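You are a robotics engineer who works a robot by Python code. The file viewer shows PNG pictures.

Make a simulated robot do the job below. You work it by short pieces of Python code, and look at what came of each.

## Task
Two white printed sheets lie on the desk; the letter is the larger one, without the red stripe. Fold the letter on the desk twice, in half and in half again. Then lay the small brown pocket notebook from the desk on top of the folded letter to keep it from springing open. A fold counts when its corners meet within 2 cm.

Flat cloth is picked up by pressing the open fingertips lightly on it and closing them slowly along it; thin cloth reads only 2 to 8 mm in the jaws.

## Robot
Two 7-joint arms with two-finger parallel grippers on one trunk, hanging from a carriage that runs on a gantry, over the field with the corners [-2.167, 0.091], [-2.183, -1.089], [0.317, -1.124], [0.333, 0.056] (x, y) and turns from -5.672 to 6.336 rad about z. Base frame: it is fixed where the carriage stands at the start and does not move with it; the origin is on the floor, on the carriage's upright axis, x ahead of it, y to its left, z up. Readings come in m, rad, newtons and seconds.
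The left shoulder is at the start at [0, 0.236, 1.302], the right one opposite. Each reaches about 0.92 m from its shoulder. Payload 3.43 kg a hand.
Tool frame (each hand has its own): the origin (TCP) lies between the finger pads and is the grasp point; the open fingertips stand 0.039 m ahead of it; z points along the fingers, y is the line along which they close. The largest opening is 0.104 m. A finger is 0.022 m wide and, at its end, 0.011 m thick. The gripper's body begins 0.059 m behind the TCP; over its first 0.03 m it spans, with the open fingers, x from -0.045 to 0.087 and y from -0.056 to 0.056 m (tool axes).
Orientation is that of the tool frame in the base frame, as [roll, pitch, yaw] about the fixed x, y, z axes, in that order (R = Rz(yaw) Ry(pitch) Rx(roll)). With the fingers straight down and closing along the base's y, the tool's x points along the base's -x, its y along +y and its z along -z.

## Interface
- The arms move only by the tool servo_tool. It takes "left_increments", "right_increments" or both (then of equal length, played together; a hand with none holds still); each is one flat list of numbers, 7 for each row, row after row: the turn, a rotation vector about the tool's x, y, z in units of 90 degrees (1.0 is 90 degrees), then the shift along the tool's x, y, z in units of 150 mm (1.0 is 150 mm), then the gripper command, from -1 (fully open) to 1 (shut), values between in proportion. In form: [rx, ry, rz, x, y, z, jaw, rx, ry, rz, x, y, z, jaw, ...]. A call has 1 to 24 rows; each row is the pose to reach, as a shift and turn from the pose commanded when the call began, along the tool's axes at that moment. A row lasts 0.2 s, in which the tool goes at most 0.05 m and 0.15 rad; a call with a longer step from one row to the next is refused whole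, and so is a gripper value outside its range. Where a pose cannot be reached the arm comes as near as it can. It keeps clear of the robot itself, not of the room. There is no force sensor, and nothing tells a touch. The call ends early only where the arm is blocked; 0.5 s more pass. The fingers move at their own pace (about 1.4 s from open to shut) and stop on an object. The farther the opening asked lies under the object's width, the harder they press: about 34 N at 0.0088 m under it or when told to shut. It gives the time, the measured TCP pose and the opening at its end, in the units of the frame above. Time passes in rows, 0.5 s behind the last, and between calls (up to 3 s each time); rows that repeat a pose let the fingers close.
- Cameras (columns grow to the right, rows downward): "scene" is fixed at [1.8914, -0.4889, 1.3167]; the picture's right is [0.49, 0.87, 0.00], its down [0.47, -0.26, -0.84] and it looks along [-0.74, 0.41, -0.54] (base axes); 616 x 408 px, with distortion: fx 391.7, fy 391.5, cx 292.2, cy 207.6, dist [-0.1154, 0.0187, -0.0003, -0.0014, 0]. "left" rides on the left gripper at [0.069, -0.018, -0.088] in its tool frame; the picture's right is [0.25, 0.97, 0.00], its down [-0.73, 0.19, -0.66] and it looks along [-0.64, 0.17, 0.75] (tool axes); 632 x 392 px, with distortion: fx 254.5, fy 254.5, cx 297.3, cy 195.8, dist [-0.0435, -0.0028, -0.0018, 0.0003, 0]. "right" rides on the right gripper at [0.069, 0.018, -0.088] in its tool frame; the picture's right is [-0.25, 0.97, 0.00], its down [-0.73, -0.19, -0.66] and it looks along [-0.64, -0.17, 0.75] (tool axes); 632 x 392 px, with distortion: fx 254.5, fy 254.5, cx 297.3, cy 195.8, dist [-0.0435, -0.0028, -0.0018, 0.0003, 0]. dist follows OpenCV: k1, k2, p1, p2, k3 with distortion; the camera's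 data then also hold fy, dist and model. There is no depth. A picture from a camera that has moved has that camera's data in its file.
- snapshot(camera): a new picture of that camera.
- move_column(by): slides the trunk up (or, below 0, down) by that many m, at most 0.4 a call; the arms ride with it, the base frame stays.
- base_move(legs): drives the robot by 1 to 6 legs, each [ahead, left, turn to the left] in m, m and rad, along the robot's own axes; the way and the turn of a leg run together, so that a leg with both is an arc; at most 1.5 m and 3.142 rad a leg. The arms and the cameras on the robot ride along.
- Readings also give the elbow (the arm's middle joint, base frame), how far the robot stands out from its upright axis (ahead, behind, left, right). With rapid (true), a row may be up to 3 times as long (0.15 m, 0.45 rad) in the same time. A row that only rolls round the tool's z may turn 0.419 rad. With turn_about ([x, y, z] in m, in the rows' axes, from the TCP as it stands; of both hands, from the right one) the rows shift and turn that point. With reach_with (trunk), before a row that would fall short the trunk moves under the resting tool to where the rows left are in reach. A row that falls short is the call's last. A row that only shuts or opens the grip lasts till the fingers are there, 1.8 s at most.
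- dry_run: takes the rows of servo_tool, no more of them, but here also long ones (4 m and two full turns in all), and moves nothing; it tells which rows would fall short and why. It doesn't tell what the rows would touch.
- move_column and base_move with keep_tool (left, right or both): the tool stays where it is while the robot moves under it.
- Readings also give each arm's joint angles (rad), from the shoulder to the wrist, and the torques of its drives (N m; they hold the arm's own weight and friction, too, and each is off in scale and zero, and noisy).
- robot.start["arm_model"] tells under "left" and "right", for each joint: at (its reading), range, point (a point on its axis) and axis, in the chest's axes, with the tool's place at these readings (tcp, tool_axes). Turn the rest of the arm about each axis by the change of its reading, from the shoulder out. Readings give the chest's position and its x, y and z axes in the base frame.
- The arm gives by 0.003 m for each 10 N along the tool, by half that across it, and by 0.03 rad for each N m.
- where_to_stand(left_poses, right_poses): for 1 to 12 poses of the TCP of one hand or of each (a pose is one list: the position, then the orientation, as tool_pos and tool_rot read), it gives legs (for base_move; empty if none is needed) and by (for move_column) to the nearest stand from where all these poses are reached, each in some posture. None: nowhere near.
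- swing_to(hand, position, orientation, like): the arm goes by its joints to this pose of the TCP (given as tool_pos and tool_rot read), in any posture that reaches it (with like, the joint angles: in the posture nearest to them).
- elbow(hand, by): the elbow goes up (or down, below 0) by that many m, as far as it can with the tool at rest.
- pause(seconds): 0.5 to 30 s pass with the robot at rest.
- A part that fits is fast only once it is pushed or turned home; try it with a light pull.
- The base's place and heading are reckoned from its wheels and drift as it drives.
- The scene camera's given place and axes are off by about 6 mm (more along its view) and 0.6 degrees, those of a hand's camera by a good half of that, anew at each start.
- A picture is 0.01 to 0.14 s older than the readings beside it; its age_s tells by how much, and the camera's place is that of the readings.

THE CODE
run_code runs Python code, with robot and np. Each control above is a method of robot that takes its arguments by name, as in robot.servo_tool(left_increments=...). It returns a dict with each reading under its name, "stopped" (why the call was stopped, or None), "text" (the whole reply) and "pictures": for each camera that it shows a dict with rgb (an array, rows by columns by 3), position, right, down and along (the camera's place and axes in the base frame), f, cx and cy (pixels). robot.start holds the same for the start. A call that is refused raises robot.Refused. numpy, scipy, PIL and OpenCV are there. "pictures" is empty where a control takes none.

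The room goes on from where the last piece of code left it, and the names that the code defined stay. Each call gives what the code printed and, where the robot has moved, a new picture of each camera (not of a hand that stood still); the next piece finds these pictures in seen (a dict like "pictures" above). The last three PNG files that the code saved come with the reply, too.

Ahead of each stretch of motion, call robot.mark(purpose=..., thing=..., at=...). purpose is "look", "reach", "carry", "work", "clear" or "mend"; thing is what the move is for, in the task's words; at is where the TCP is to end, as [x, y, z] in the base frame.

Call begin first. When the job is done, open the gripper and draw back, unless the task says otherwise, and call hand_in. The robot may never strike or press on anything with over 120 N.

Request:
begin()

```text
The code runs in /workdir/runs/start0.
time_s: 0.0
left_tool_pos: [0.4384, 0.1888, 1.02]
left_tool_rot: [3.141, 0.0, 3.141]
left_finger_gap: 0.1041
left_joint angles: [-0.106, -0.408, 1.368, 1.101, 1.847, 2.861, 1.953]
left_joint torques: [-0.06, 10.44, 12.34, 11.92, -0.03, -0.05, -0.14]
left_elbow: [0.089, 0.2256, 1.0885]
right_tool_pos: [0.3914, -0.098, 1.05]
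right_tool_rot: [-3.141, 0.001, -3.14]
right_finger_gap: 0.1041
right_joint angles: [-0.339, -0.62, 1.66, 1.021, 1.847, 2.861, 2.187]
right_joint torques: [1.34, 9.55, 13.52, 9.06, 0.1, 0.31, 0.14]
right_elbow: [0.0611, -0.2151, 1.1206]
trunk travel left (down, up): [-0.315, 0.325]
robot x, y, heading: [0.005, -0.0004, -0.008]
stands out: [0.497, 0.174, 0.314, 0.34]
chest position: [0.0002, 0.0007, 1.3004]
chest axes: [[1.0, 0.0, 0.0], [0.0, 1.0, 0.0], [0.0, 0.0, 1.0]]
at 0 s; pictures: scene, right, left
```

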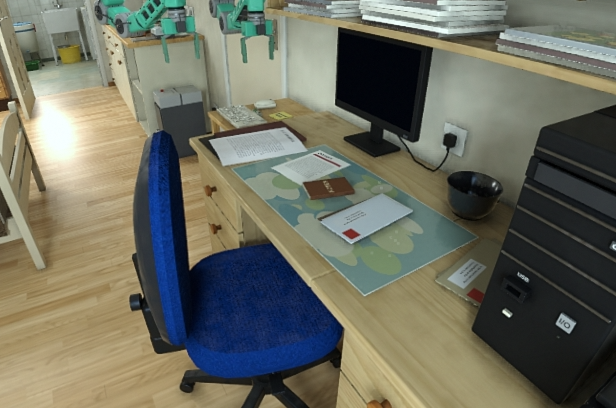

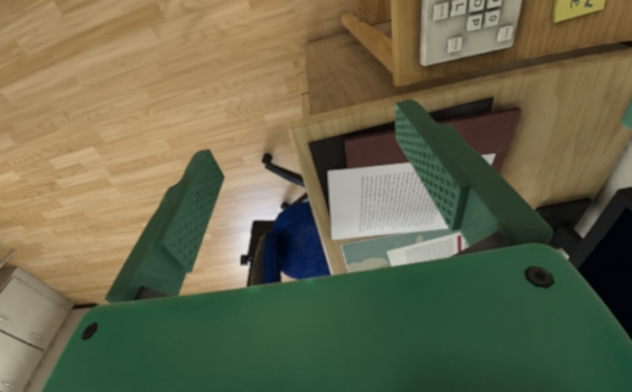

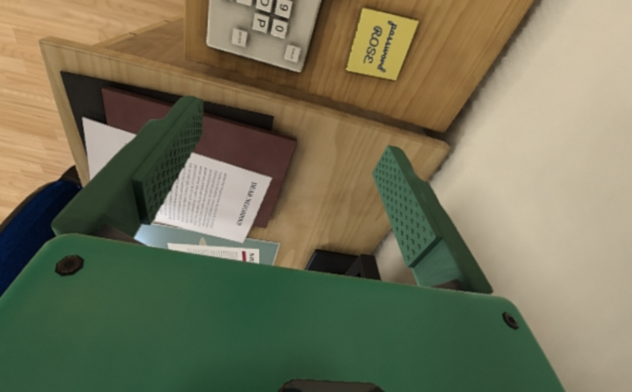

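```python
import cv2, json
from PIL import Image
s=robot.start
for k,v in s.items():
    if k not in('pictures','text'): print(k, v)
for c,p in s['pictures'].items():
    print(c,{k:(v if k!='rgb' else v.shape) for k,v in p.items()})
im=Image.fromarray(s['pictures']['scene']['rgb'])
im.crop((170,80,490,310)).resize((1280,920),Image.LANCZOS).save('a.png')
Image.fromarray(s['pictures']['right']['rgb']).resize((1264,784),Image.LANCZOS).save('b.png')
Image.fromarray(s['pictures']['left']['rgb']).resize((1264,784),Image.LANCZOS).save('c.png')
```

```text
stopped None
time_s 0.0
left_tool_pos [0.4384, 0.1888, 1.02]
left_tool_rot [3.141, 0.0, 3.141]
left_finger_gap 0.1041
left_joint angles [-0.106, -0.408, 1.368, 1.101, 1.847, 2.861, 1.953]
left_joint torques [-0.06, 10.44, 12.34, 11.92, -0.03, -0.05, -0.14]
left_elbow [0.089, 0.2256, 1.0885]
right_tool_pos [0.3914, -0.098, 1.05]
right_tool_rot [-3.141, 0.001, -3.14]
right_finger_gap 0.1041
right_joint angles [-0.339, -0.62, 1.66, 1.021, 1.847, 2.861, 2.187]
right_joint torques [1.34, 9.55, 13.52, 9.06, 0.1, 0.31, 0.14]
right_elbow [0.0611, -0.2151, 1.1206]
trunk travel left (down, up) [-0.315, 0.325]
robot x, y, heading [0.005, -0.0004, -0.008]
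stands out [0.497, 0.174, 0.314, 0.34]
chest position [0.0002, 0.0007, 1.3004]
chest axes [[1.0, 0.0, 0.0], [0.0, 1.0, 0.0], [0.0, 0.0, 1.0]]
arm_model {'left': {'at': [-0.10629, -0.40928, 1.36747, 1.102, 1.84691, 2.8599, 1.9532], 'range': [[-1.8675, 1.8675], [-1.15192, 2.16421], [-0.45379, 1.65806], [0.03491, 2.56563], [-2.86234, 2.86234], [-2.86234, 2.86234], [-3.00197, 3.00197]], 'point': [[0.0, 0.2359, 0.1028], [0.0, 0.2359, 0.0], [-0.064, 0.2427, -0.1483], [0.089, 0.2264, -0.2106], [0.2123, 0.2133, -0.187], [0.4371, 0.1893, -0.0666], [0.4371, 0.1893, -0.1366]], 'axis': [[0.0, 0.0, 1.0], [-0.106, -0.9944, 0.0], [-0.106, -0.9944, 0.0], [-0.106, -0.9944, 0.0], [-0.8776, 0.0936, -0.4702], [-0.8034, 0.3231, 0.5001], [-0.0001, 0.0, 1.0]], 'slides': [False, False, False, False, False, False, False], 'tcp': [0.4371, 0.1893, -0.2811], 'tool_axes': [[-1.0, 0.0, -0.0001], [0.0, 1.0, 0.0], [0.0001, 0.0, -1.0]]}, 'right': {'at': [-0.33929, -0.61924, 1.65998, 1.02154, 1.84691, 2.86007, 2.1862], 'range': [[-1.8675, 1.8675], [-1.15192, 2.16421], [-0.45379, 1.65806], [0.03491, 2.56563], [-2.86234, 2.86234], [-2.86234, 2.86234], [-3.00197, 3.00197]], 'point': [[0.0, -0.2359, 0.1028], [0.0, -0.2359, 0.0], [-0.0885, -0.2672, -0.1317], [0.0609, -0.2144, -0.181], [0.1778, -0.1731, -0.1572], [0.3907, -0.098, -0.0364], [0.3909, -0.0979, -0.1064]], 'axis': [[0.0, 0.0, -1.0], [0.3329, -0.943, 0.0], [0.3329, -0.943, 0.0], [0.3329, -0.943, 0.0], [0.8314, 0.2935, 0.4719], [0.708, 0.5002, -0.4985], [0.0019, 0.0006, -1.0]], 'slides': [False, False, False, False, False, False, False], 'tcp': [0.3911, -0.0979, -0.2509], 'tool_axes': [[-1.0, 0.0, -0.0019], [0.0, 1.0, 0.0006], [0.0019, 0.0006, -1.0]]}}
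scene {'position': array([ 1.8914, -0.4889,  1.3167]), 'right': array([0.4906, 0.8714, 0.    ]), 'down': array([ 0.4677, -0.2634, -0.8437]), 'along': array([-0.7352,  0.4139, -0.5368]), 'f': 391.7, 'cx': 292.2, 'cy': 207.6, 'fy': 391.5, 'dist': array([-0.1154,  0.0187, -0.0003, -0.0014,  0.    ]), 'model': 'radial', 'age_s': 0.044, 'rgb': (408, 616, 3)}
right {'position': array([ 0.3226, -0.0804,  1.1382]), 'right': array([0.2524, 0.9676, 0.0015]), 'down': array([ 0.728 , -0.191 ,  0.6584]), 'along': array([ 0.6374, -0.1651, -0.7526]), 'f': 254.5, 'cx': 297.3, 'cy': 195.8, 'fy': 254.5, 'dist': array([-0.0435, -0.0028, -0.0018,  0.0003,  0.    ]), 'model': 'radial', 'age_s': 0.024, 'rgb': (392, 632, 3)}
left {'position': array([0.3674, 0.1716, 1.1073]), 'right': array([-0.2547,  0.967 ,  0.    ]), 'down': array([0.7294, 0.192 , 0.6565]), 'along': array([ 0.6348,  0.1672, -0.7543]), 'f': 254.5, 'cx': 297.3, 'cy': 195.8, 'fy': 254.5, 'dist': array([-0.0435, -0.0028, -0.0018,  0.0003,  0.    ]), 'model': 'radial', 'age_s': 0.025, 'rgb': (392, 632, 3)}
at 0 s; pictures: a.png, b.png, c.png
```

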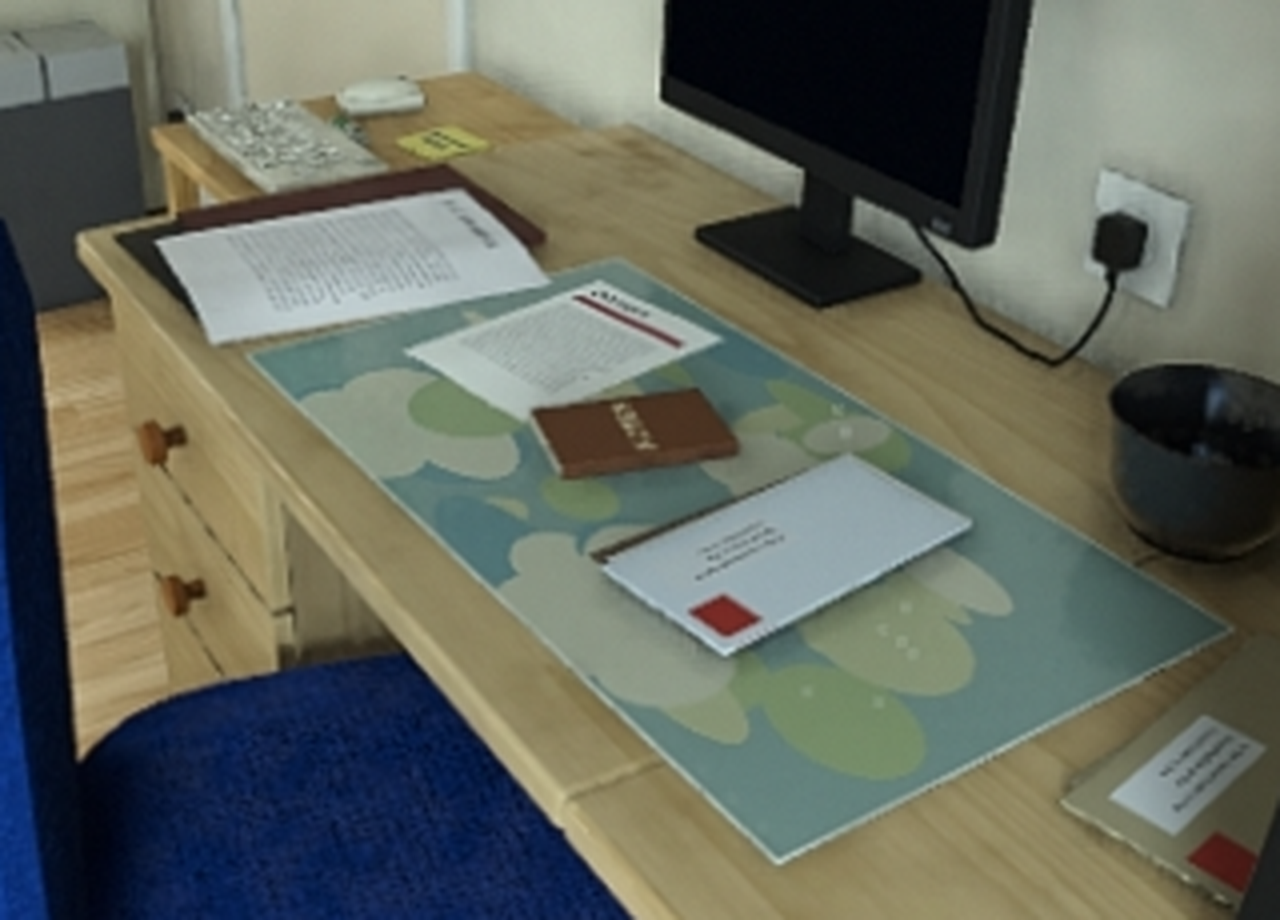

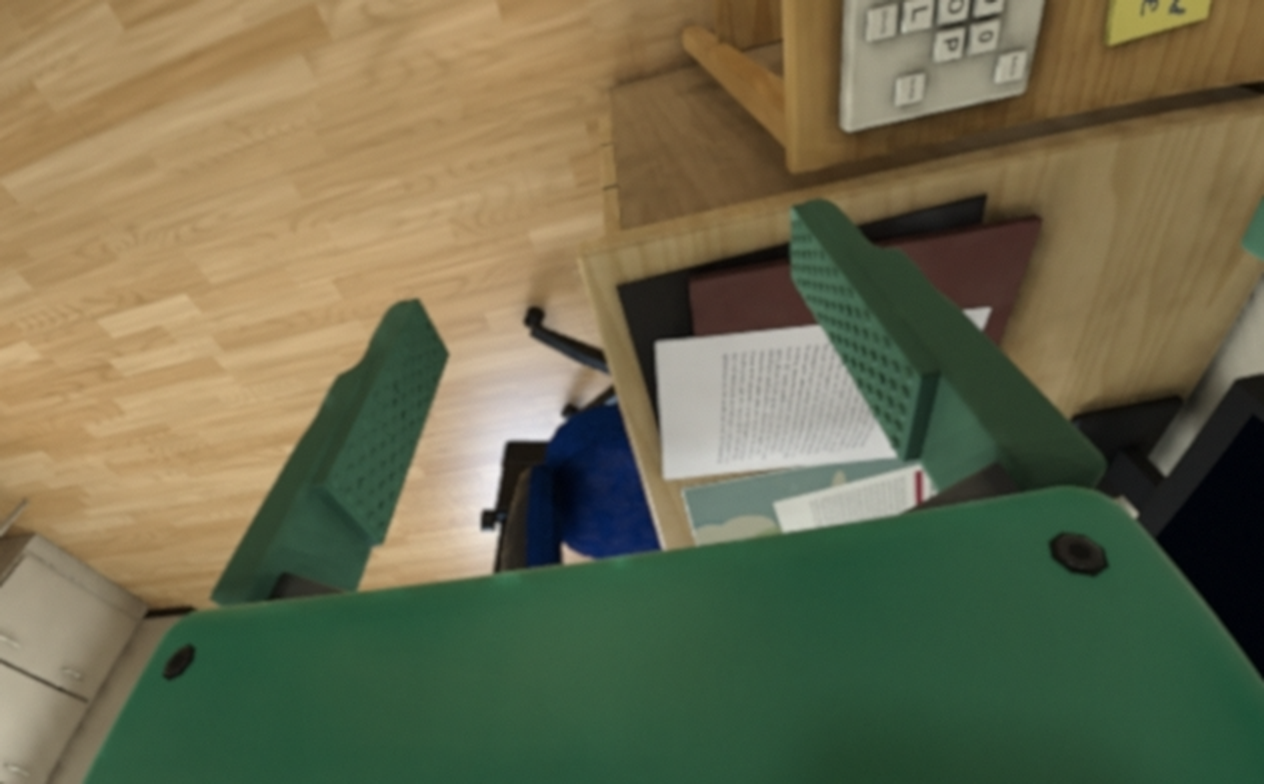

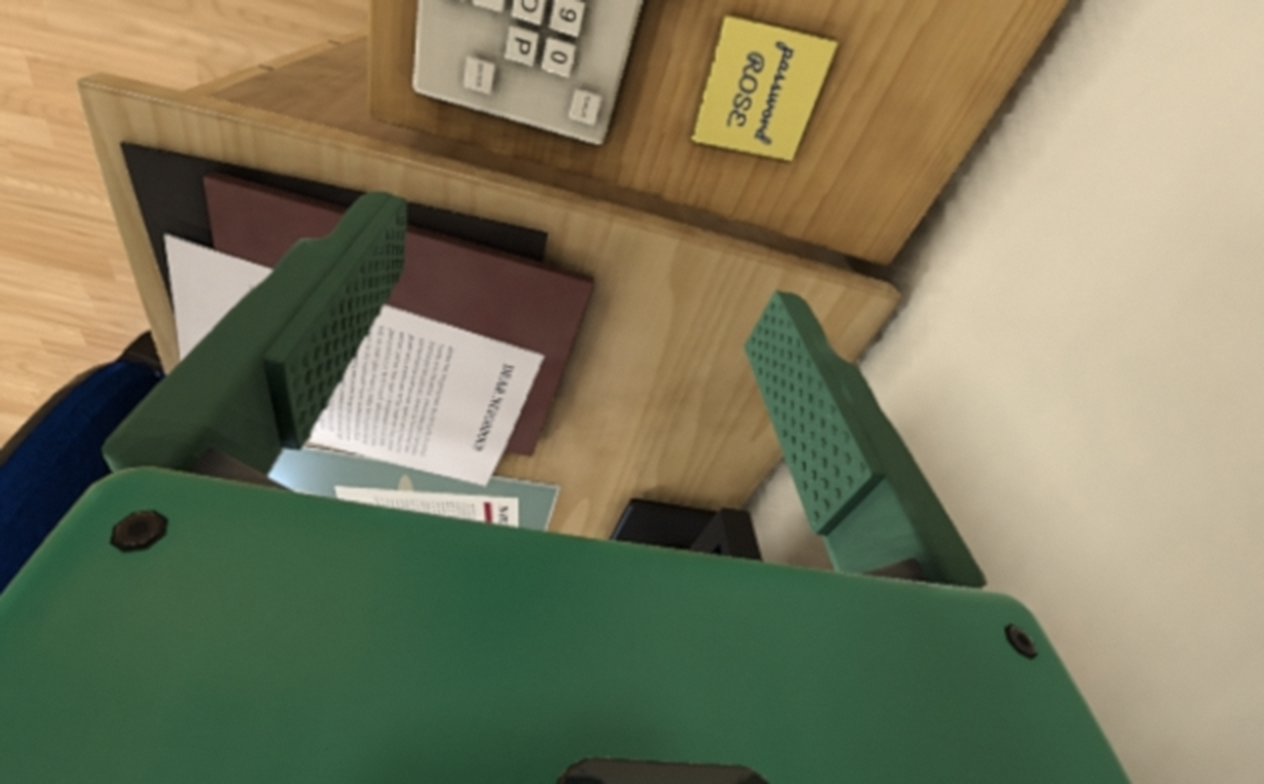

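```python
from scipy.spatial.transform import Rotation as Rot
def K(p): return np.array([[p['f'],0,p['cx']],[0,p.get('fy',p['f']),p['cy']],[0,0,1.]])
def Rc(p): 
    M=np.array([p['right'],p['down'],p['along']],float).T
    U,_,Vt=np.linalg.svd(M); return U@Vt
def ray(p,uv):
    n=cv2.undistortPointsIter(np.array([[uv]],float),K(p),np.array(p['dist'],float),None,None,(cv2.TERM_CRITERIA_COUNT|cv2.TERM_CRITERIA_EPS,100,1e-9))[0,0]
    d=Rc(p)@np.array([n[0],n[1],1.]); return np.array(p['position'],float), d/np.linalg.norm(d)
def onz(p,uv,z):
    o,d=ray(p,uv); return o+d*(z-o[2])/d[2]
def proj(p,X):
    X=np.atleast_2d(np.array(X,float)); Xc=(X-np.array(p['position']))@Rc(p)
    uv,_=cv2.projectPoints(Xc,np.zeros(3),np.zeros(3),K(p),np.array(p['dist'],float)); return uv[:,0]
def tri(obs):
    A=np.zeros((3,3));b=np.zeros(3);rs=[]
    for p,uv in obs:
        o,d=ray(p,uv);M=np.eye(3)-np.outer(d,d);A+=M;b+=M@o;rs.append((o,M))
    X=np.linalg.solve(A,b); return X,[round(float(np.linalg.norm(M@(X-o))),4) for o,M in rs]
def crop(p,box,sc,name,grid=None):
    im=Image.fromarray(p['rgb']).crop(box); im=im.resize((im.width*sc,im.height*sc),Image.BICUBIC)
    if grid:
        from PIL import ImageDraw
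        d=ImageDraw.Draw(im)
        for x in range((box[0]//grid+1)*grid,box[2],grid):
            X=(x-box[0]+.5)*sc; d.line([X,0,X,8],fill='red'); d.text((X+2,8),str(x),fill='red')
        for y in range((box[1]//grid+1)*grid,box[3],grid):
            Y=(y-box[1]+.5)*sc; d.line([0,Y,8,Y],fill='red'); d.text((10,Y-5),str(y),fill='red')
    im.save(name)
np.set_printoptions(precision=4,suppress=True,linewidth=150)
P0=s['pictures']
crop(P0['scene'],(185,110,365,210),7,'a.png',10)
crop(P0['right'],(280,80,540,280),5,'b.png',10)
crop(P0['left'],(30,30,320,280),4,'c.png',10)
```

```text
at 0 s; pictures: a.png, b.png, c.png
```

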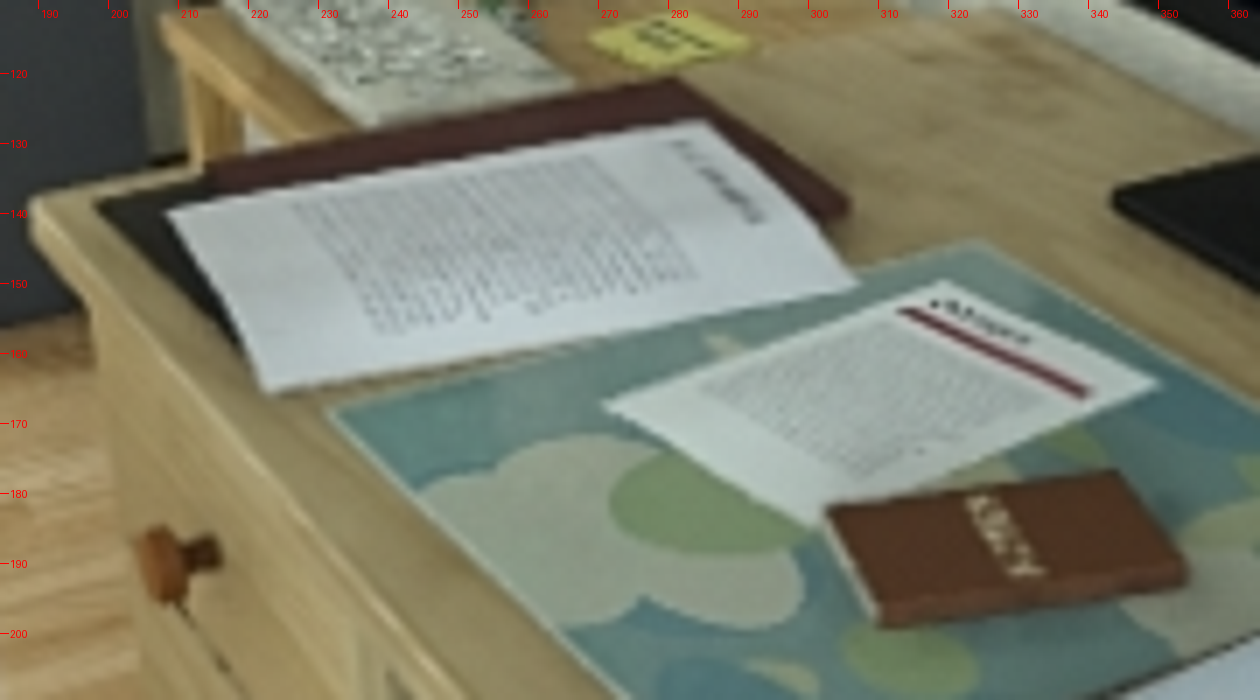

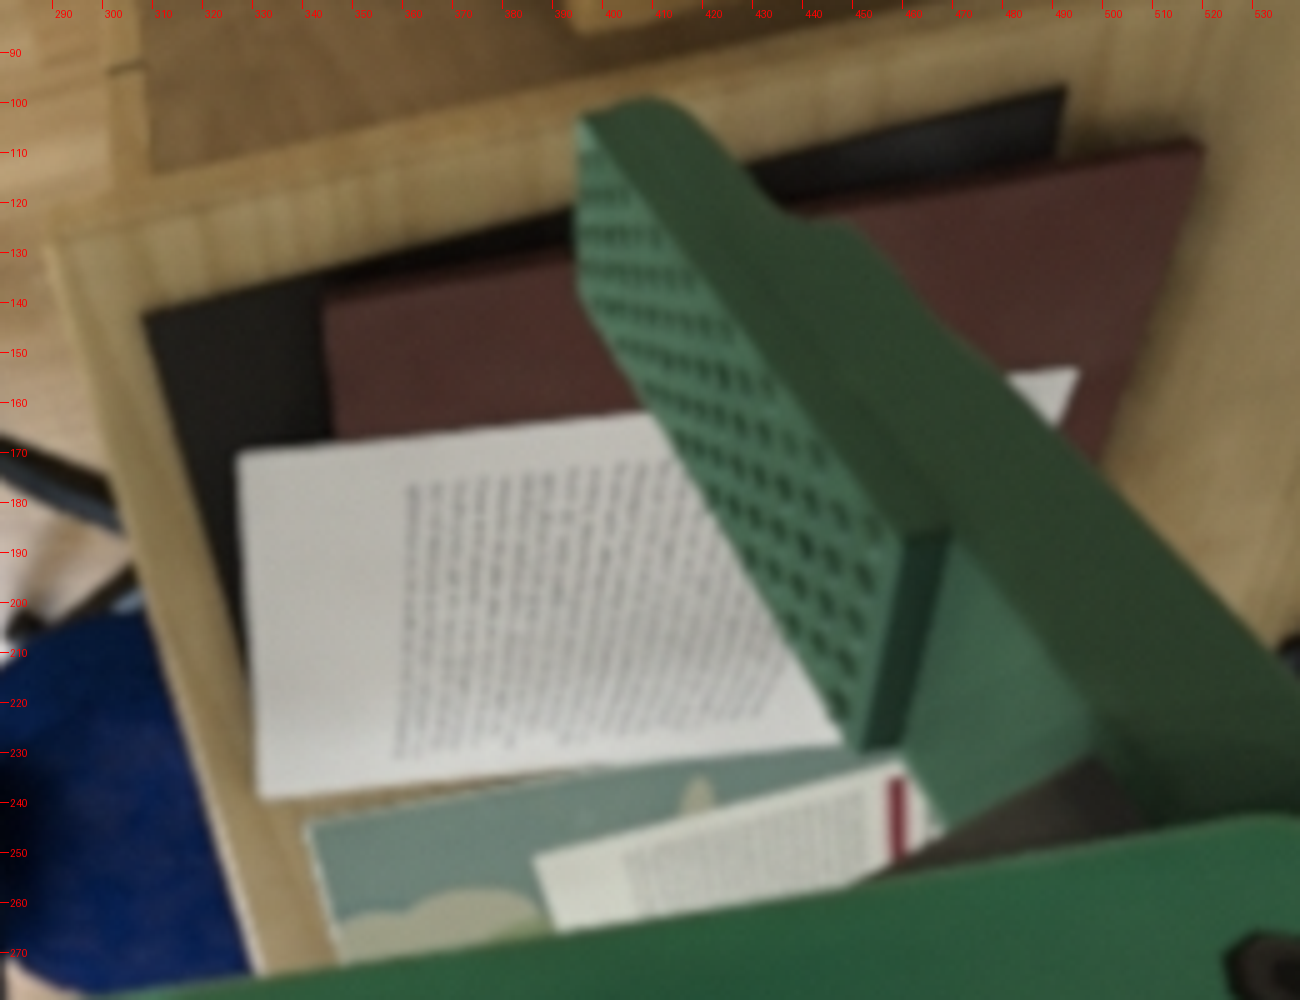

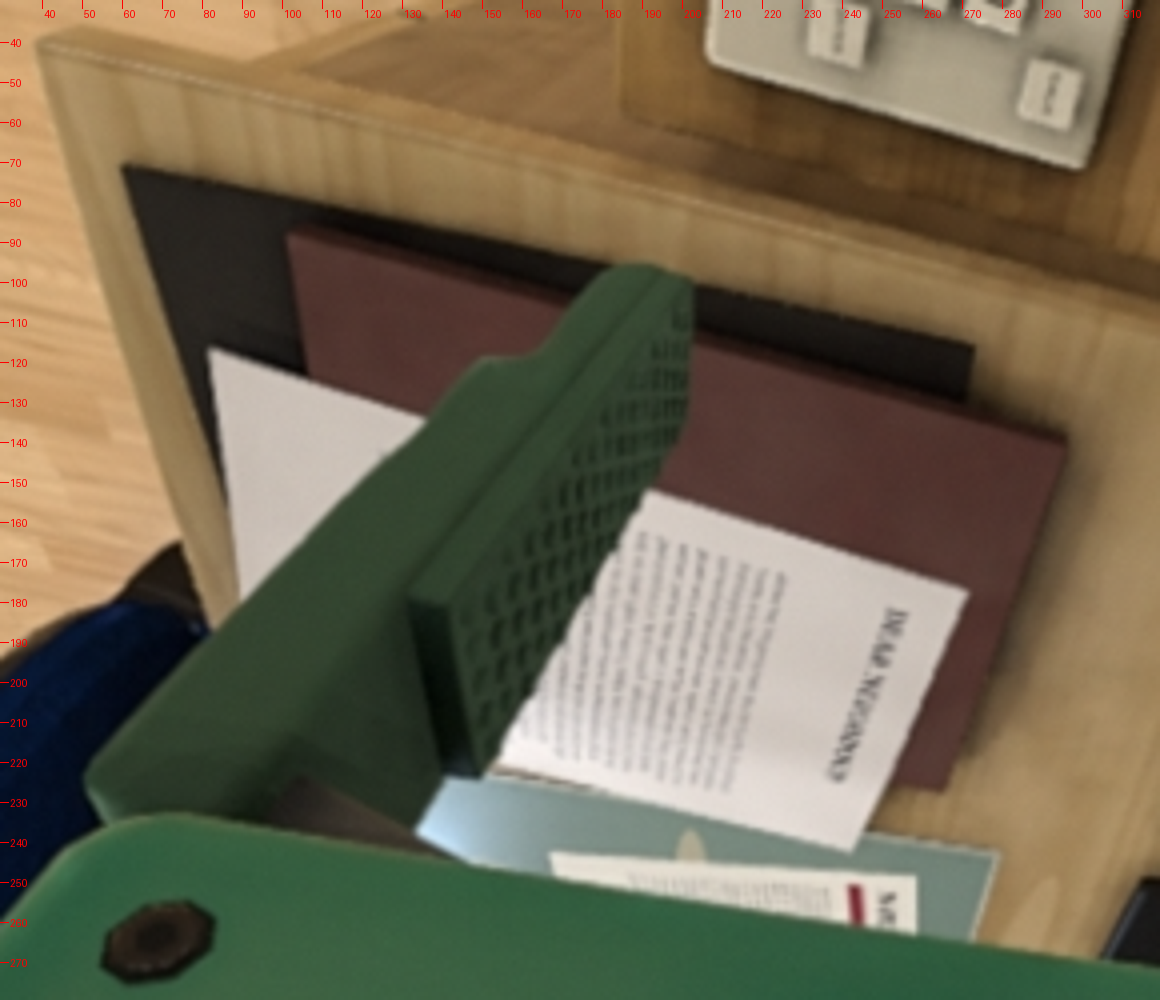

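```python
S,Rr,L=P0['scene'],P0['right'],P0['left']
def sc(x,y): return (x/7+184.5,y/7+109.5)
def rc(x,y): return (x/5+279.5,y/5+79.5)
def lc(x,y): return (x/4+29.5,y/4+29.5)
obs={
'A':[(S,sc(165,213)),(Rr,rc(237,454)),(L,lc(208,346))],
'B':[(S,sc(706,120)),(Rr,rc(1080,367)),(L,lc(970,593))],
'C':[(S,sc(862,285)),(L,lc(852,853))],
'D':[(S,sc(266,393)),(Rr,rc(260,799))],
'blk_nl':[(S,sc(95,203)),(Rr,rc(142,316)),(L,lc(122,165))],
'blk_fl':[(Rr,rc(1067,86)),(L,lc(975,346))],
'mar_nl':[(S,sc(203,165)),(Rr,rc(322,298)),(L,lc(287,237))],
'mar_fl':[(S,sc(677,78)),(Rr,rc(1204,150)),(L,lc(1068,444))],
'mar_fr':[(S,sc(851,203)),(L,lc(945,791))],
'mat_nl':[(S,sc(325,412)),(Rr,rc(303,822))],
'mat_fl':[(S,sc(975,238)),(L,lc(1000,853))],
'sm_nl':[(S,sc(601,405)),(Rr,rc(532,857)),(L,lc(550,853))],
'sm_fl':[(S,sc(944,280)),(Rr,rc(903,760)),(L,lc(916,877))],
'desk':[(S,sc(30,203)),(Rr,rc(47,245)),(L,lc(38,45))],
}
X0={}
for k,o in obs.items():
    X0[k],e=tri(o); print(k,X0[k],e, '| hands only', tri(o[-2:])[0] if len(o)==3 else '')
for a,b in ['AB','BC','CD','DA']: print(a,b,np.linalg.norm(X0[a]-X0[b]))
```

```text
A [ 0.5896 -0.099   0.765 ] [0.0071, 0.0046, 0.0042] | hands only [ 0.5909 -0.0954  0.7644]
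B [0.6243 0.1943 0.7712] [0.0008, 0.002, 0.0019] | hands only [0.628  0.196  0.7664]
C [0.8271 0.1698 0.7562] [0.002, 0.002] | hands only 
D [ 0.7952 -0.1247  0.7571] [0.0043, 0.0043] | hands only 
blk_nl [ 0.533  -0.1203  0.7543] [0.007, 0.0046, 0.0041] | hands only [ 0.5341 -0.1167  0.7539]
blk_fl [0.527  0.1769 0.7542] [0.0016, 0.0016] | hands only 
mar_nl [ 0.5377 -0.06    0.7656] [0.0068, 0.0026, 0.0045] | hands only [ 0.5403 -0.0573  0.7623]
mar_fl [0.5499 0.2163 0.7687] [0.0007, 0.0027, 0.0027] | hands only [0.5523 0.2182 0.7646]
mar_fr [0.7529 0.2088 0.7655] [0.0013, 0.0013] | hands only 
mat_nl [ 0.8214 -0.1071  0.7543] [0.0036, 0.0036] | hands only 
mat_fl [0.8068 0.2492 0.7565] [0.0031, 0.0031] | hands only 
sm_nl [0.8774 0.0027 0.754 ] [0.0008, 0.0025, 0.0022] | hands only [0.8778 0.0031 0.7539]
sm_fl [0.8538 0.1962 0.7534] [0.0117, 0.0181, 0.0125] | hands only [0.9217 0.211  0.6989]
desk [ 0.5019 -0.1459  0.7477] [0.0089, 0.0057, 0.0055] | hands only [ 0.5035 -0.1417  0.7461]
A B 0.29538439322079946
B C 0.2047841196072656
C D 0.2961974273772405
D A 0.20729079895537042
at 0 s; pictures: none, as the robot has not moved
```

```python
crop(S,(80,0,380,140),4,'a.png',20)
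crop(S,(300,0,616,240),4,'b.png',20)
print('desk back-left', onz(L,(450,147),0.752), onz(S,(327,111),0.752))
print('desk front', onz(S,(311,281),0.752), onz(S,(190,139),0.752), onz(Rr,(332,274),0.752))
for n,uv in dict(nb1=sc(826,507),nb2=sc(1118,470),nb3=sc(1188,562),nb4=sc(877,605)).items(): print(n,onz(S,uv,0.767))
print('nb bottom', onz(S,sc(880,629),0.754),onz(S,sc(1186,584),0.754))
for uv in [(344,139),(375,156),(400,149)]: print('monbase',onz(S,uv,0.76))
print('side table corner',tri([(S,sc(162,20)),(Rr,(394,86)),(L,(185,58))]))
print('sticky',tri([(S,sc(690,70)),(L,(396,80))]),tri([(S,sc(640,66)),(L,(346,70)),(Rr,(554,22))]))
for uv in [(364,295),(478,237)]: print('mat',onz(S,uv,0.754))
for uv in [(320,221),(382,193),(413,211),(352,244)]: print('env',onz(S,uv,0.76))
for uv in [sc(601,405),sc(944,280),sc(1162,382),sc(810,528)]: print('small',onz(S,uv,0.754))
```

```text
desk back-left [0.5034 0.4617 0.752 ] [0.4966 0.4741 0.752 ]
desk front [ 1.3854 -0.1591  0.752 ] [ 0.5105 -0.1523  0.752 ] [ 0.9541 -0.1448  0.752 ]
nb1 [1.0317 0.0296 0.767 ]
nb2 [1.0644 0.1556 0.767 ]
nb3 [1.1428 0.1338 0.767 ]
nb4 [1.1102 0.0063 0.767 ]
nb bottom [1.1081 0.0093 0.754 ] [1.1392 0.1368 0.754 ]
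monbase [0.8122 0.3378 0.76  ]
monbase [0.9834 0.3428 0.76  ]
monbase [0.9804 0.4594 0.76  ]
side table corner (array([0.4503, 0.0098, 0.8032]), [0.0626, 0.0067, 0.059])
sticky (array([0.4297, 0.3112, 0.7309]), [0.0229, 0.0229]) (array([0.442 , 0.2536, 0.7388]), [0.0066, 0.0058, 0.0018])
mat [ 1.4745 -0.0896  0.754 ]
mat [1.4622 0.2768 0.754 ]
env [ 1.218  -0.0295  0.76  ]
env [1.1866 0.1999 0.76  ]
env [1.3003 0.2104 0.76  ]
env [ 1.3341 -0.016   0.76  ]
small [0.8775 0.0018 0.754 ]
small [0.8367 0.2142 0.754 ]
small [0.9835 0.2404 0.754 ]
small [1.0238 0.0266 0.754 ]
at 0 s; pictures: a.png, b.png
```

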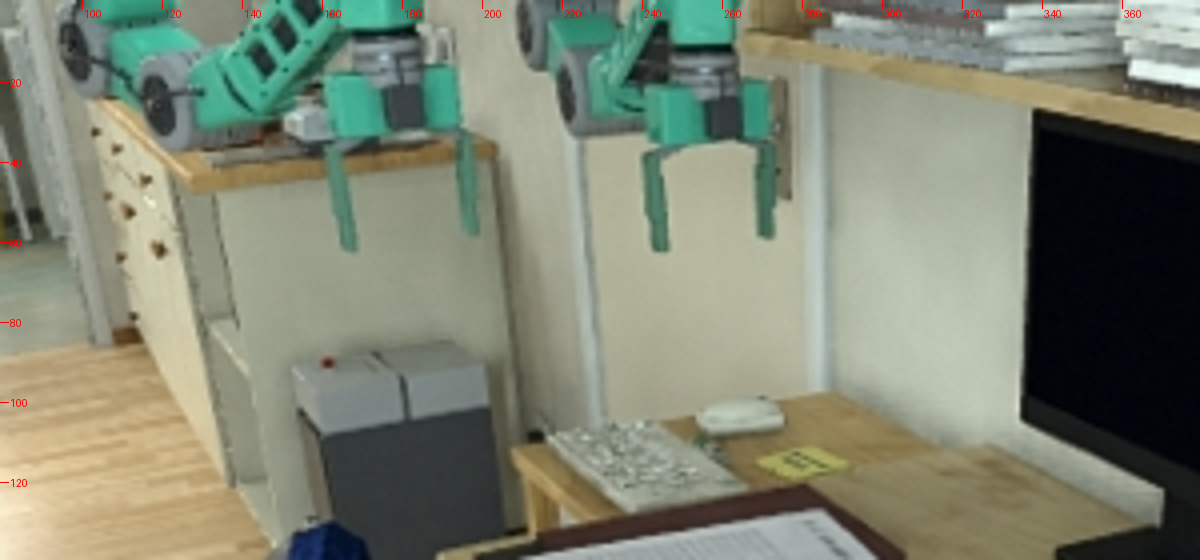

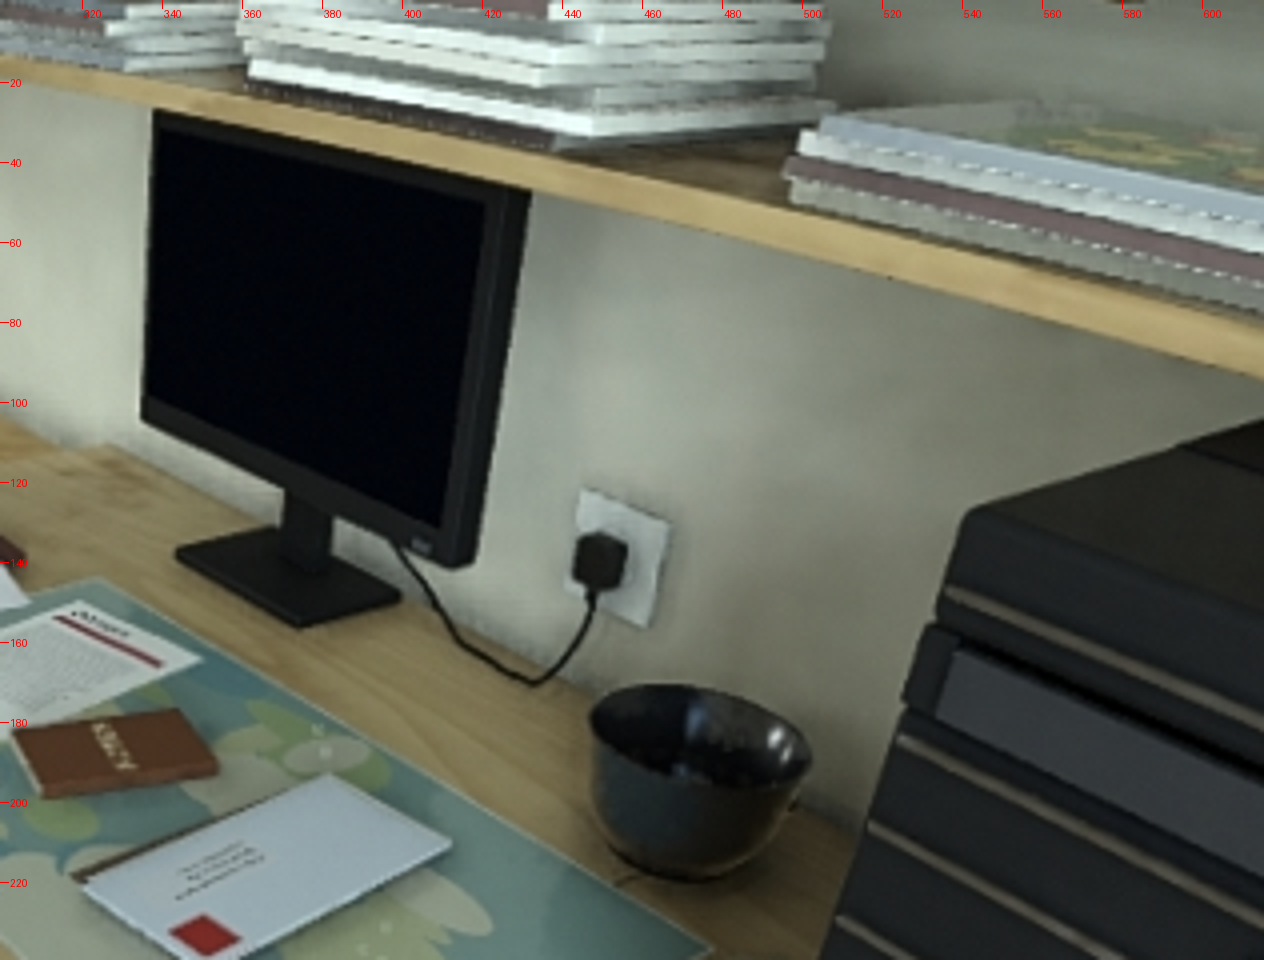

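```python
def ony(p,uv,y):
    o,d=ray(p,uv); return o+d*(y-o[1])/d[1]
for y in (0.18,0.22,0.26): print('shelf',y,ony(S,(265,11),y),ony(S,(440,44),y),ony(S,(615,92),y))
for y in (0.37,0.39): print('mon',y,ony(S,(334,104),y),ony(S,(338,27),y),ony(S,(411,142),y))
for y in (-0.4,-0.45,-0.5): print('chair',y,ony(S,(160,131),y))
print('seat',onz(S,(265,245),0.47),onz(S,(190,270),0.47),onz(S,(340,330),0.47),onz(S,(200,365),0.47))
print('side table', onz(Rr,(394,86),0.735), onz(L,(185,58),0.735), onz(S,sc(162,20),0.735))
print('kbd', tri([(Rr,(422,65)),(L,(207,44))]),tri([(Rr,(513,46)),(L,(301,71))]))
AM=s['arm_model']
def fk(hand,q,full=False):
    m=AM[hand];R=np.eye(3);t=np.zeros(3);pts=[];axs=[]
    for i in range(7):
        a=np.array(m['axis'][i]);a=a/np.linalg.norm(a);p=np.array(m['point'][i])
        pts.append(R@p+t);axs.append(R@a)
        Ri=Rot.from_rotvec(a*(q[i]-m['at'][i])).as_matrix()
        t=R@(p-Ri@p)+t;R=R@Ri
    T=np.array(m['tool_axes']).T
    pos=R@np.array(m['tcp'])+t
    return (pos,R@T,np.array(pts),np.array(axs)) if full else (pos,R@T)
print(fk('left',s['left_joint angles']),fk('right',s['right_joint angles']))
```

```text
shelf 0.18 [0.5046 0.18   1.1793] [1.3185 0.18   1.1858] [1.6636 0.18   1.1812]
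shelf 0.22 [0.4216 0.22   1.1711] [1.2842 0.22   1.178 ] [1.65   0.22   1.1731]
shelf 0.26 [0.3387 0.26   1.1629] [1.25   0.26   1.1702] [1.6363 0.26   1.1649]
mon 0.37 [0.6924 0.37   0.8542] [0.6935 0.37   1.1339] [1.1075 0.37   0.852 ]
mon 0.39 [0.6645 0.39   0.8434] [0.6656 0.39   1.1296] [1.0892 0.39   0.8412]
chair -0.4 [ 1.3623 -0.4     1.1208]
chair -0.45 [ 1.6599 -0.45    1.231 ]
chair -0.5 [ 1.9575 -0.5     1.3412]
seat [ 0.8979 -0.039   0.47  ] [ 0.8981 -0.3103  0.47  ] [ 1.3375 -0.0274  0.47  ] [ 1.2592 -0.3978  0.47  ]
side table [0.4842 0.0324 0.735 ] [0.483  0.0466 0.735 ] [0.1996 0.021  0.735 ]
kbd (array([0.4612, 0.0741, 0.7342]), [0.002, 0.002]) (array([0.4618, 0.2007, 0.7402]), [0.0023, 0.0023])
(array([ 0.4374,  0.1892, -0.2806]), array([[-1.    , -0.0006,  0.0005],
       [-0.0006,  1.    , -0.001 ],
       [-0.0005, -0.001 , -1.    ]])) (array([ 0.3908, -0.0979, -0.2514]), array([[-1.    ,  0.0015,  0.0002],
       [ 0.0015,  1.    ,  0.0009],
       [-0.0002,  0.0009, -1.    ]]))
at 0 s; pictures: none, as the robot has not moved
```

```python
from scipy.optimize import least_squares
def Rz(a): return Rot.from_euler('z',a).as_matrix()
def Rx(a): return Rot.from_euler('x',a).as_matrix()
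def Ry(a): return Rot.from_euler('y',a).as_matrix()
D2R=np.pi/180
def toolR(z,x):
    z=np.array(z,float);z/=np.linalg.norm(z);x=np.array(x,float);x-=z*(x@z);x/=np.linalg.norm(x)
    return np.array([x,np.cross(z,x),z]).T
# planar model
def planar(hand):
    m=AM[hand];P=np.array(m['point']);q=m['at']
    u=P[5]-P[1];u[2]=0;u/=np.linalg.norm(u)
    pp=[np.array([(P[i]-P[1])@u,(P[i]-P[1])[2]]) for i in (1,2,3,5)]
    Ls=[np.linalg.norm(pp[i+1]-pp[i]) for i in range(3)]
    an=[np.arctan2(*(pp[i+1]-pp[i])[::-1]) for i in range(3)]
    return Ls,an,q
print(planar('left'),planar('right'))
def feas(hand,stand,tcp,R,verbose=False):
    # stand=(x,y,heading,chest z) ; returns best margin over forearm pitch
    x,y,h,zc=stand;sg=1 if hand=='left' else -1
    Ls,an,q0=PL[hand];rg=np.array(AM[hand]['range'])
    sh=np.array([x,y,zc])+Rz(h)@np.array([0,sg*0.2359,0])
    W=np.array(tcp)-0.2145*R[:,2];d=W-sh;best=(-9,None)
    for flip in (0,1):
        az=np.arctan2(d[1],d[0])+flip*np.pi;r=np.hypot(d[0],d[1])*(1-2*flip)
        q1=sg*((az-h+np.pi)%(2*np.pi)-np.pi)
        ph=np.linspace(-2.2,0.8,121)
        ex=r-Ls[2]*np.cos(ph);ez=d[2]-Ls[2]*np.sin(ph);dd=np.hypot(ex,ez)
        c=(dd**2-Ls[0]**2-Ls[1]**2)/(2*Ls[0]*Ls[1]);ok=np.abs(c)<=1
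        be=np.arccos(np.clip(c,-1,1));a1=np.arctan2(ez,ex)-np.arctan2(Ls[1]*np.sin(be),Ls[0]+Ls[1]*np.cos(be))
        q2=q0[1]+((a1-an[0]+np.pi)%(2*np.pi)-np.pi);q3=q0[2]+be-(an[1]-an[0]);q4=q0[3]+((ph-a1-be-(an[2]-an[1])+np.pi)%(2*np.pi)-np.pi)
        f=np.stack([np.cos(ph)*np.cos(az),np.cos(ph)*np.sin(az),np.sin(ph)],1)
        bend=np.arccos(f@R[:,2])
        mg=np.min([rg[0,1]-abs(q1)+0*ph,q2-rg[1,0],rg[1,1]-q2,q3-rg[2,0],rg[2,1]-q3,q4-rg[3,0]+.15,rg[3,1]-q4,2.06-bend],0)
        mg[~ok]=-1-np.abs(c[~ok])*.01
        i=np.argmax(mg)
        if mg[i]>best[0]: best=(mg[i],dict(q=np.round([q1,q2[i],q3[i],q4[i]],2),ph=round(ph[i]/D2R),bend=round(bend[i]/D2R),elbow=W-Ls[2]*f[i],W=W))
    return best
PL={h:planar(h) for h in('left','right')}
def pitchR(phi,yaw=0): # phi: 0 = pointing +y, 90 = down, 180 = pointing -y
    return Rz(yaw)@toolR([0,np.cos(phi*D2R),-np.sin(phi*D2R)],[1,0,0])
def tip2tcp(tip,R): return np.array(tip)-0.039*R[:,2]
keys=[]
for nm,tip,phi in [('pre',(0.64,-0.2,0.76),20),('g',(0.64,-0.155,0.752),20),('m1',(0.645,-0.1,0.88),60),('m2',(0.65,0.0,0.92),100),('e',(0.66,0.11,0.777),145),('e2',(0.66,0.06,0.777),145)]:
    R=pitchR(phi);keys.append((nm,'right',tip2tcp(tip,R),R))
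R=toolR([0,0,-1],[0,-1,0]);keys.append(('cr','right',tip2tcp((0.6,-0.02,0.767),R),R))
R=toolR([0,0,-1],[0,-1,0]);keys.append(('nb','right',tip2tcp((1.087,0.08,0.757),R),R))
R=toolR([np.sin(.6),0,-np.cos(.6)],[-1,0,0])
keys+= [('l0','left',tip2tcp((0.64,0.135,0.767),R),R),('l1','left',tip2tcp((0.57,0.07,0.767),R),R),('l2','left',tip2tcp((0.52,0.03,0.85),R),R)]
res=[]
for x in (0.2,0.26,0.31):
  for y in np.arange(-0.5,0.0,0.05):
    for h in np.arange(20,100,10):
      for zc in (1.15,1.22,1.3,1.38):
        st=(x,y,h*D2R,zc);ms=[feas(hd,st,t,R)[0] for _,hd,t,R in keys]
        res.append((min(ms),min(ms[:7]+ms[8:]),x,round(y,2),h,zc,np.round(ms,2)))
res.sort(key=lambda r:-r[0])
for r in res[:10]:print(r)
res.sort(key=lambda r:-r[1])
for r in res[:10]:print(r)
```

```text
([np.float64(0.1616636306346653), np.float64(0.1659999393583357), np.float64(0.37853139878749636)], [np.float64(-1.9802541246529612), np.float64(-0.3847218593670185), np.float64(0.3902477865616605)], [-0.10629, -0.40928, 1.36747, 1.102, 1.84691, 2.8599, 1.9532]) ([np.float64(0.16173072196930402), np.float64(0.16594784074266103), np.float64(0.37845232193510925)], [np.float64(-2.1900419782337543), np.float64(-0.30163448924433944), np.float64(0.39204869816753773)], [-0.33929, -0.61924, 1.65998, 1.02154, 1.84691, 2.86007, 2.1862])
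(np.float64(-0.05739065677846056), np.float64(-0.05739065677846056), 0.31, np.float64(-0.05), np.int64(70), 1.38, array([ 0.01,  0.  , -0.06,  0.21,  0.21,  0.21,  0.18,  0.47,  0.9 ,  0.75,  0.58]))
(np.float64(-0.07345396156001405), np.float64(-0.07345396156001405), 0.31, np.float64(-0.05), np.int64(50), 1.22, array([-0.07, -0.06,  0.01, -0.05, -0.03, -0.02,  0.27,  0.54,  0.8 ,  0.57,  0.38]))
(np.float64(-0.11452248344544236), np.float64(-0.11452248344544236), 0.31, np.float64(-0.15), np.int64(60), 1.22, array([-0.11, -0.01, -0.07, -0.04,  0.  , -0.04,  0.29,  0.43,  0.89,  0.69,  0.46]))
(np.float64(-0.17402955902966544), np.float64(-0.17402955902966544), 0.26, np.float64(-0.05), np.int64(60), 1.22, array([-0.17, -0.09,  0.05, -0.06, -0.02, -0.  ,  0.22,  0.43,  0.96,  0.81,  0.6 ]))
(np.float64(-0.17468517525200022), np.float64(-0.17468517525200022), 0.26, np.float64(-0.1), np.int64(60), 1.15, array([-0.16, -0.1 ,  0.02, -0.17, -0.11, -0.12,  0.14,  0.4 ,  0.82,  0.75,  0.56]))
(np.float64(-0.1763046936553656), np.float64(-0.1763046936553656), 0.31, np.float64(-0.25), np.int64(70), 1.15, array([-0.14,  0.11, -0.03, -0.18, -0.  , -0.11,  0.19,  0.4 ,  0.77,  0.71,  0.52]))
(np.float64(-0.1831018740329342), np.float64(-0.1831018740329342), 0.26, np.float64(-0.05), np.int64(60), 1.15, array([-0.18, -0.15, -0.07, -0.16, -0.12, -0.14,  0.14,  0.52,  0.81,  0.74,  0.56]))
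(np.float64(-0.18705890951765003), np.float64(-0.18705890951765003), 0.31, np.float64(-0.1), np.int64(50), 1.15, array([-0.18, -0.09, -0.01, -0.19, -0.11, -0.13,  0.15,  0.5 ,  0.75,  0.54,  0.34]))
(np.float64(-0.20282757579828825), np.float64(-0.20282757579828825), 0.31, np.float64(-0.15), np.int64(60), 1.15, array([-0.2 , -0.1 , -0.11, -0.19, -0.12, -0.14,  0.16,  0.52,  0.77,  0.63,  0.45]))
(np.float64(-0.21035736340653033), np.float64(-0.21035736340653033), 0.31, np.float64(-0.05), np.int64(50), 1.15, array([-0.21, -0.18, -0.02, -0.18, -0.13, -0.13,  0.14,  0.51,  0.74,  0.54,  0.38]))
(np.float64(-1.025282726078994), np.float64(0.13945567769600506), 0.2, np.float64(-0.05), np.int64(50), 1.3, array([ 0.2 ,  0.27,  0.27,  0.15,  0.19,  0.14,  0.45, -1.03,  1.  ,  0.89,  0.76]))
(np.float64(-1.0165449975641518), np.float64(0.10901537198037836), 0.31, np.float64(-0.05), np.int64(40), 1.3, array([ 0.14,  0.16,  0.17,  0.12,  0.15,  0.11,  0.46, -1.02,  0.74,  0.58,  0.36]))
(np.float64(-1.0174247543664456), np.float64(0.10341468570727952), 0.26, np.float64(-0.05), np.int64(50), 1.3, array([ 0.12,  0.2 ,  0.22,  0.11,  0.13,  0.1 ,  0.42, -1.02,  0.93,  0.77,  0.57]))
(np.float64(-1.0229726734976479), np.float64(0.06875901229923564), 0.2, np.float64(-0.1), np.int64(60), 1.3, array([ 0.07,  0.18,  0.3 ,  0.14,  0.22,  0.14,  0.45, -1.02,  0.99,  0.93,  0.82]))
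(np.float64(-1.0145085979331607), np.float64(0.06179829293966099), 0.31, np.float64(-0.1), np.int64(50), 1.3, array([ 0.09,  0.13,  0.06,  0.11,  0.18,  0.09,  0.46, -1.01,  0.8 ,  0.61,  0.41]))
(np.float64(-1.0272052255910473), np.float64(-0.00026571368660066597), 0.2, np.float64(-0.05), np.int64(40), 1.22, array([ 0.13,  0.21,  0.19, -0.  ,  0.11,  0.06,  0.31, -1.03,  0.96,  0.85,  0.68]))
(np.float64(-1.0249265411511463), np.float64(-0.011562653197538797), 0.26, np.float64(-0.05), np.int64(30), 1.22, array([ 0.13,  0.2 ,  0.22, -0.01,  0.11,  0.03,  0.31, -1.02,  0.76,  0.57,  0.39]))
(np.float64(-1.0243646268976005), np.float64(-0.01163886717676288), 0.2, np.float64(-0.1), np.int64(50), 1.22, array([ 0.13,  0.19,  0.21, -0.01,  0.14,  0.03,  0.31, -1.02,  0.98,  0.86,  0.71]))
(np.float64(-1.011761249952152), np.float64(-0.013031169613993088), 0.31, np.float64(-0.05), np.int64(50), 1.3, array([-0.01,  0.09,  0.06,  0.07,  0.09,  0.08,  0.34, -1.01,  0.8 ,  0.62,  0.44]))
(np.float64(-1.0137472638910445), np.float64(-0.015677070015622352), 0.26, np.float64(-0.05), np.int64(50), 1.22, array([ 0.  ,  0.04,  0.13, -0.02, -0.  , -0.01,  0.29, -1.01,  0.91,  0.74,  0.53]))
at 0 s; pictures: none, as the robot has not moved
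```

```python
from scipy.optimize import minimize
def elastica(Ltot,tip,phi,th0=None,Lg=0.065,bite=0.018,N=40,fixed=0.02):
    # s axis: +y; back edge at y=0, sheet runs to -y. tip: (y,z) of the pad tips; phi gripper pitch (0=+y, 90=down,180=-y)
    Lf=Ltot-bite-fixed;h=Lf/N;B=Lg**3;the=phi*D2R
    if th0 is None: th0=np.linspace(0,the,N)
    def pts(th):
        y=-fixed-np.concatenate([[0],np.cumsum(h*np.cos(th))]);z=np.concatenate([[0],np.cumsum(h*np.sin(th))]);return y,z
    kc=2e4;kg=3e3
    def f(th):
        y,z=pts(th);d=np.diff(np.concatenate([[0],th,[the]]));w=np.ones(N+1);w[0]=w[-1]=2
        E=.5*B/h*np.sum(w*d*d)+h*z.sum();pen=np.minimum(z,0);E+=.5*kc*h*np.sum(pen**2)
        gy=np.zeros(N+1);gz=h+kc*h*pen
        ey,ez=y[-1]-tip[0],z[-1]-tip[1];E+=.5*kg*(ey*ey+ez*ez);gy[-1]+=kg*ey;gz[-1]+=kg*ez
        Gy=np.cumsum(gy[::-1])[::-1][1:];Gz=np.cumsum(gz[::-1])[::-1][1:]
        g=B/h*((w*d)[:-1]-(w*d)[1:])+Gy*h*np.sin(th)+Gz*h*np.cos(th)
        return E*1e3,g*1e3
    r=minimize(f,th0,jac=True,method='BFGS',options=dict(maxiter=3000,gtol=1e-7));th=r.x;y,z=pts(th)
    Fy=-kg*(y[-1]-tip[0]);Fz=-kg*(z[-1]-tip[1]);Nn=Ltot-bite-Fz
    return th,y,z,Fy,Nn,np.abs(np.diff(th)).max()/h
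from PIL import ImageDraw
def show(Ltot,path,name,Lg=0.065):
    im=Image.new('RGB',(1100,620),'white');d=ImageDraw.Draw(im);th=None
    T=lambda y,z:(1000+y*3000,580-z*3000)
    d.line([T(-.32,0),T(.02,0)],fill='gray')
    for (y,z,ph) in path:
        th,Y,Z,Fy,Nn,km=elastica(Ltot,(y,z),ph,th if th is not None else np.zeros(40),Lg=Lg)
        d.line([T(a,b) for a,b in zip(Y,Z)],fill='blue',width=2)
        d.line([T(y,z),T(y-0.03*np.cos(ph*D2R),z+0.03*np.sin(ph*D2R))],fill='red',width=3)
        print('%.3f %.3f %d  Fy %.3f N %.3f ratio %.2f Rmin %.3f'%(y,z,ph,Fy,Nn,Fy/Nn,1/km))
    im.save(name)
path1=[(-.274,.03,22),(-.262,.06,38),(-.24,.09,55),(-.21,.115,72),(-.175,.132,90),(-.14,.138,105),(-.105,.13,120),(-.075,.112,133),(-.05,.088,142),(-.035,.062,145),(-.026,.04,145),(-.022,.022,145),(-.02,.010,145)]
show(.297,path1,'a.png')
path2=[(y*.21/.297-0.000,z*.68 if z>.02 else z,p) for y,z,p in path1]
path2=[(-.187,.022,22),(-.178,.043,38),(-.163,.063,55),(-.143,.08,72),(-.12,.091,90),(-.097,.094,105),(-.075,.088,120),(-.055,.076,133),(-.04,.06,142),(-.03,.044,145),(-.025,.03,145),(-.022,.018,145),(-.02,.010,145)]
show(.21,path2,'b.png')
```

```text
-0.274 0.030 22  Fy -0.011 N 0.199 ratio -0.06 Rmin 0.185
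-0.262 0.060 38  Fy -0.021 N 0.175 ratio -0.12 Rmin 0.138
-0.240 0.090 55  Fy 0.025 N 0.184 ratio 0.14 Rmin 0.096
-0.210 0.115 72  Fy 0.049 N 0.195 ratio 0.25 Rmin 0.074
-0.175 0.132 90  Fy 0.059 N 0.206 ratio 0.28 Rmin 0.061
-0.140 0.138 105  Fy 0.069 N 0.227 ratio 0.30 Rmin 0.051
-0.105 0.130 120  Fy 0.075 N 0.267 ratio 0.28 Rmin 0.040
-0.075 0.112 133  Fy 0.069 N 0.308 ratio 0.22 Rmin 0.033
-0.050 0.088 142  Fy 0.050 N 0.349 ratio 0.14 Rmin 0.028
-0.035 0.062 145  Fy 0.020 N 0.388 ratio 0.05 Rmin 0.024
-0.026 0.040 145  Fy -0.012 N 0.413 ratio -0.03 Rmin 0.021
-0.022 0.022 145  Fy -0.043 N 0.427 ratio -0.10 Rmin 0.020
-0.020 0.010 145  Fy -0.065 N 0.432 ratio -0.15 Rmin 0.019
-0.187 0.022 22  Fy 0.724 N 0.332 ratio 2.18 Rmin 0.072
-0.178 0.043 38  Fy 0.287 N 0.242 ratio 1.19 Rmin 0.071
-0.163 0.063 55  Fy 0.200 N 0.234 ratio 0.85 Rmin 0.059
-0.143 0.080 72  Fy 0.159 N 0.236 ratio 0.68 Rmin 0.051
-0.120 0.091 90  Fy 0.136 N 0.246 ratio 0.55 Rmin 0.044
-0.097 0.094 105  Fy 0.130 N 0.281 ratio 0.46 Rmin 0.037
-0.075 0.088 120  Fy 0.122 N 0.340 ratio 0.36 Rmin 0.030
-0.055 0.076 133  Fy 0.098 N 0.406 ratio 0.24 Rmin 0.024
-0.040 0.060 142  Fy 0.058 N 0.476 ratio 0.12 Rmin 0.020
-0.030 0.044 145  Fy 0.004 N 0.542 ratio 0.01 Rmin 0.017
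-0.025 0.030 145  Fy -0.057 N 0.597 ratio -0.09 Rmin 0.016
-0.022 0.018 145  Fy -0.116 N 0.629 ratio -0.18 Rmin 0.014
-0.020 0.010 145  Fy -0.159 N 0.639 ratio -0.25 Rmin 0.014
at 0 s; pictures: a.png, b.png
```

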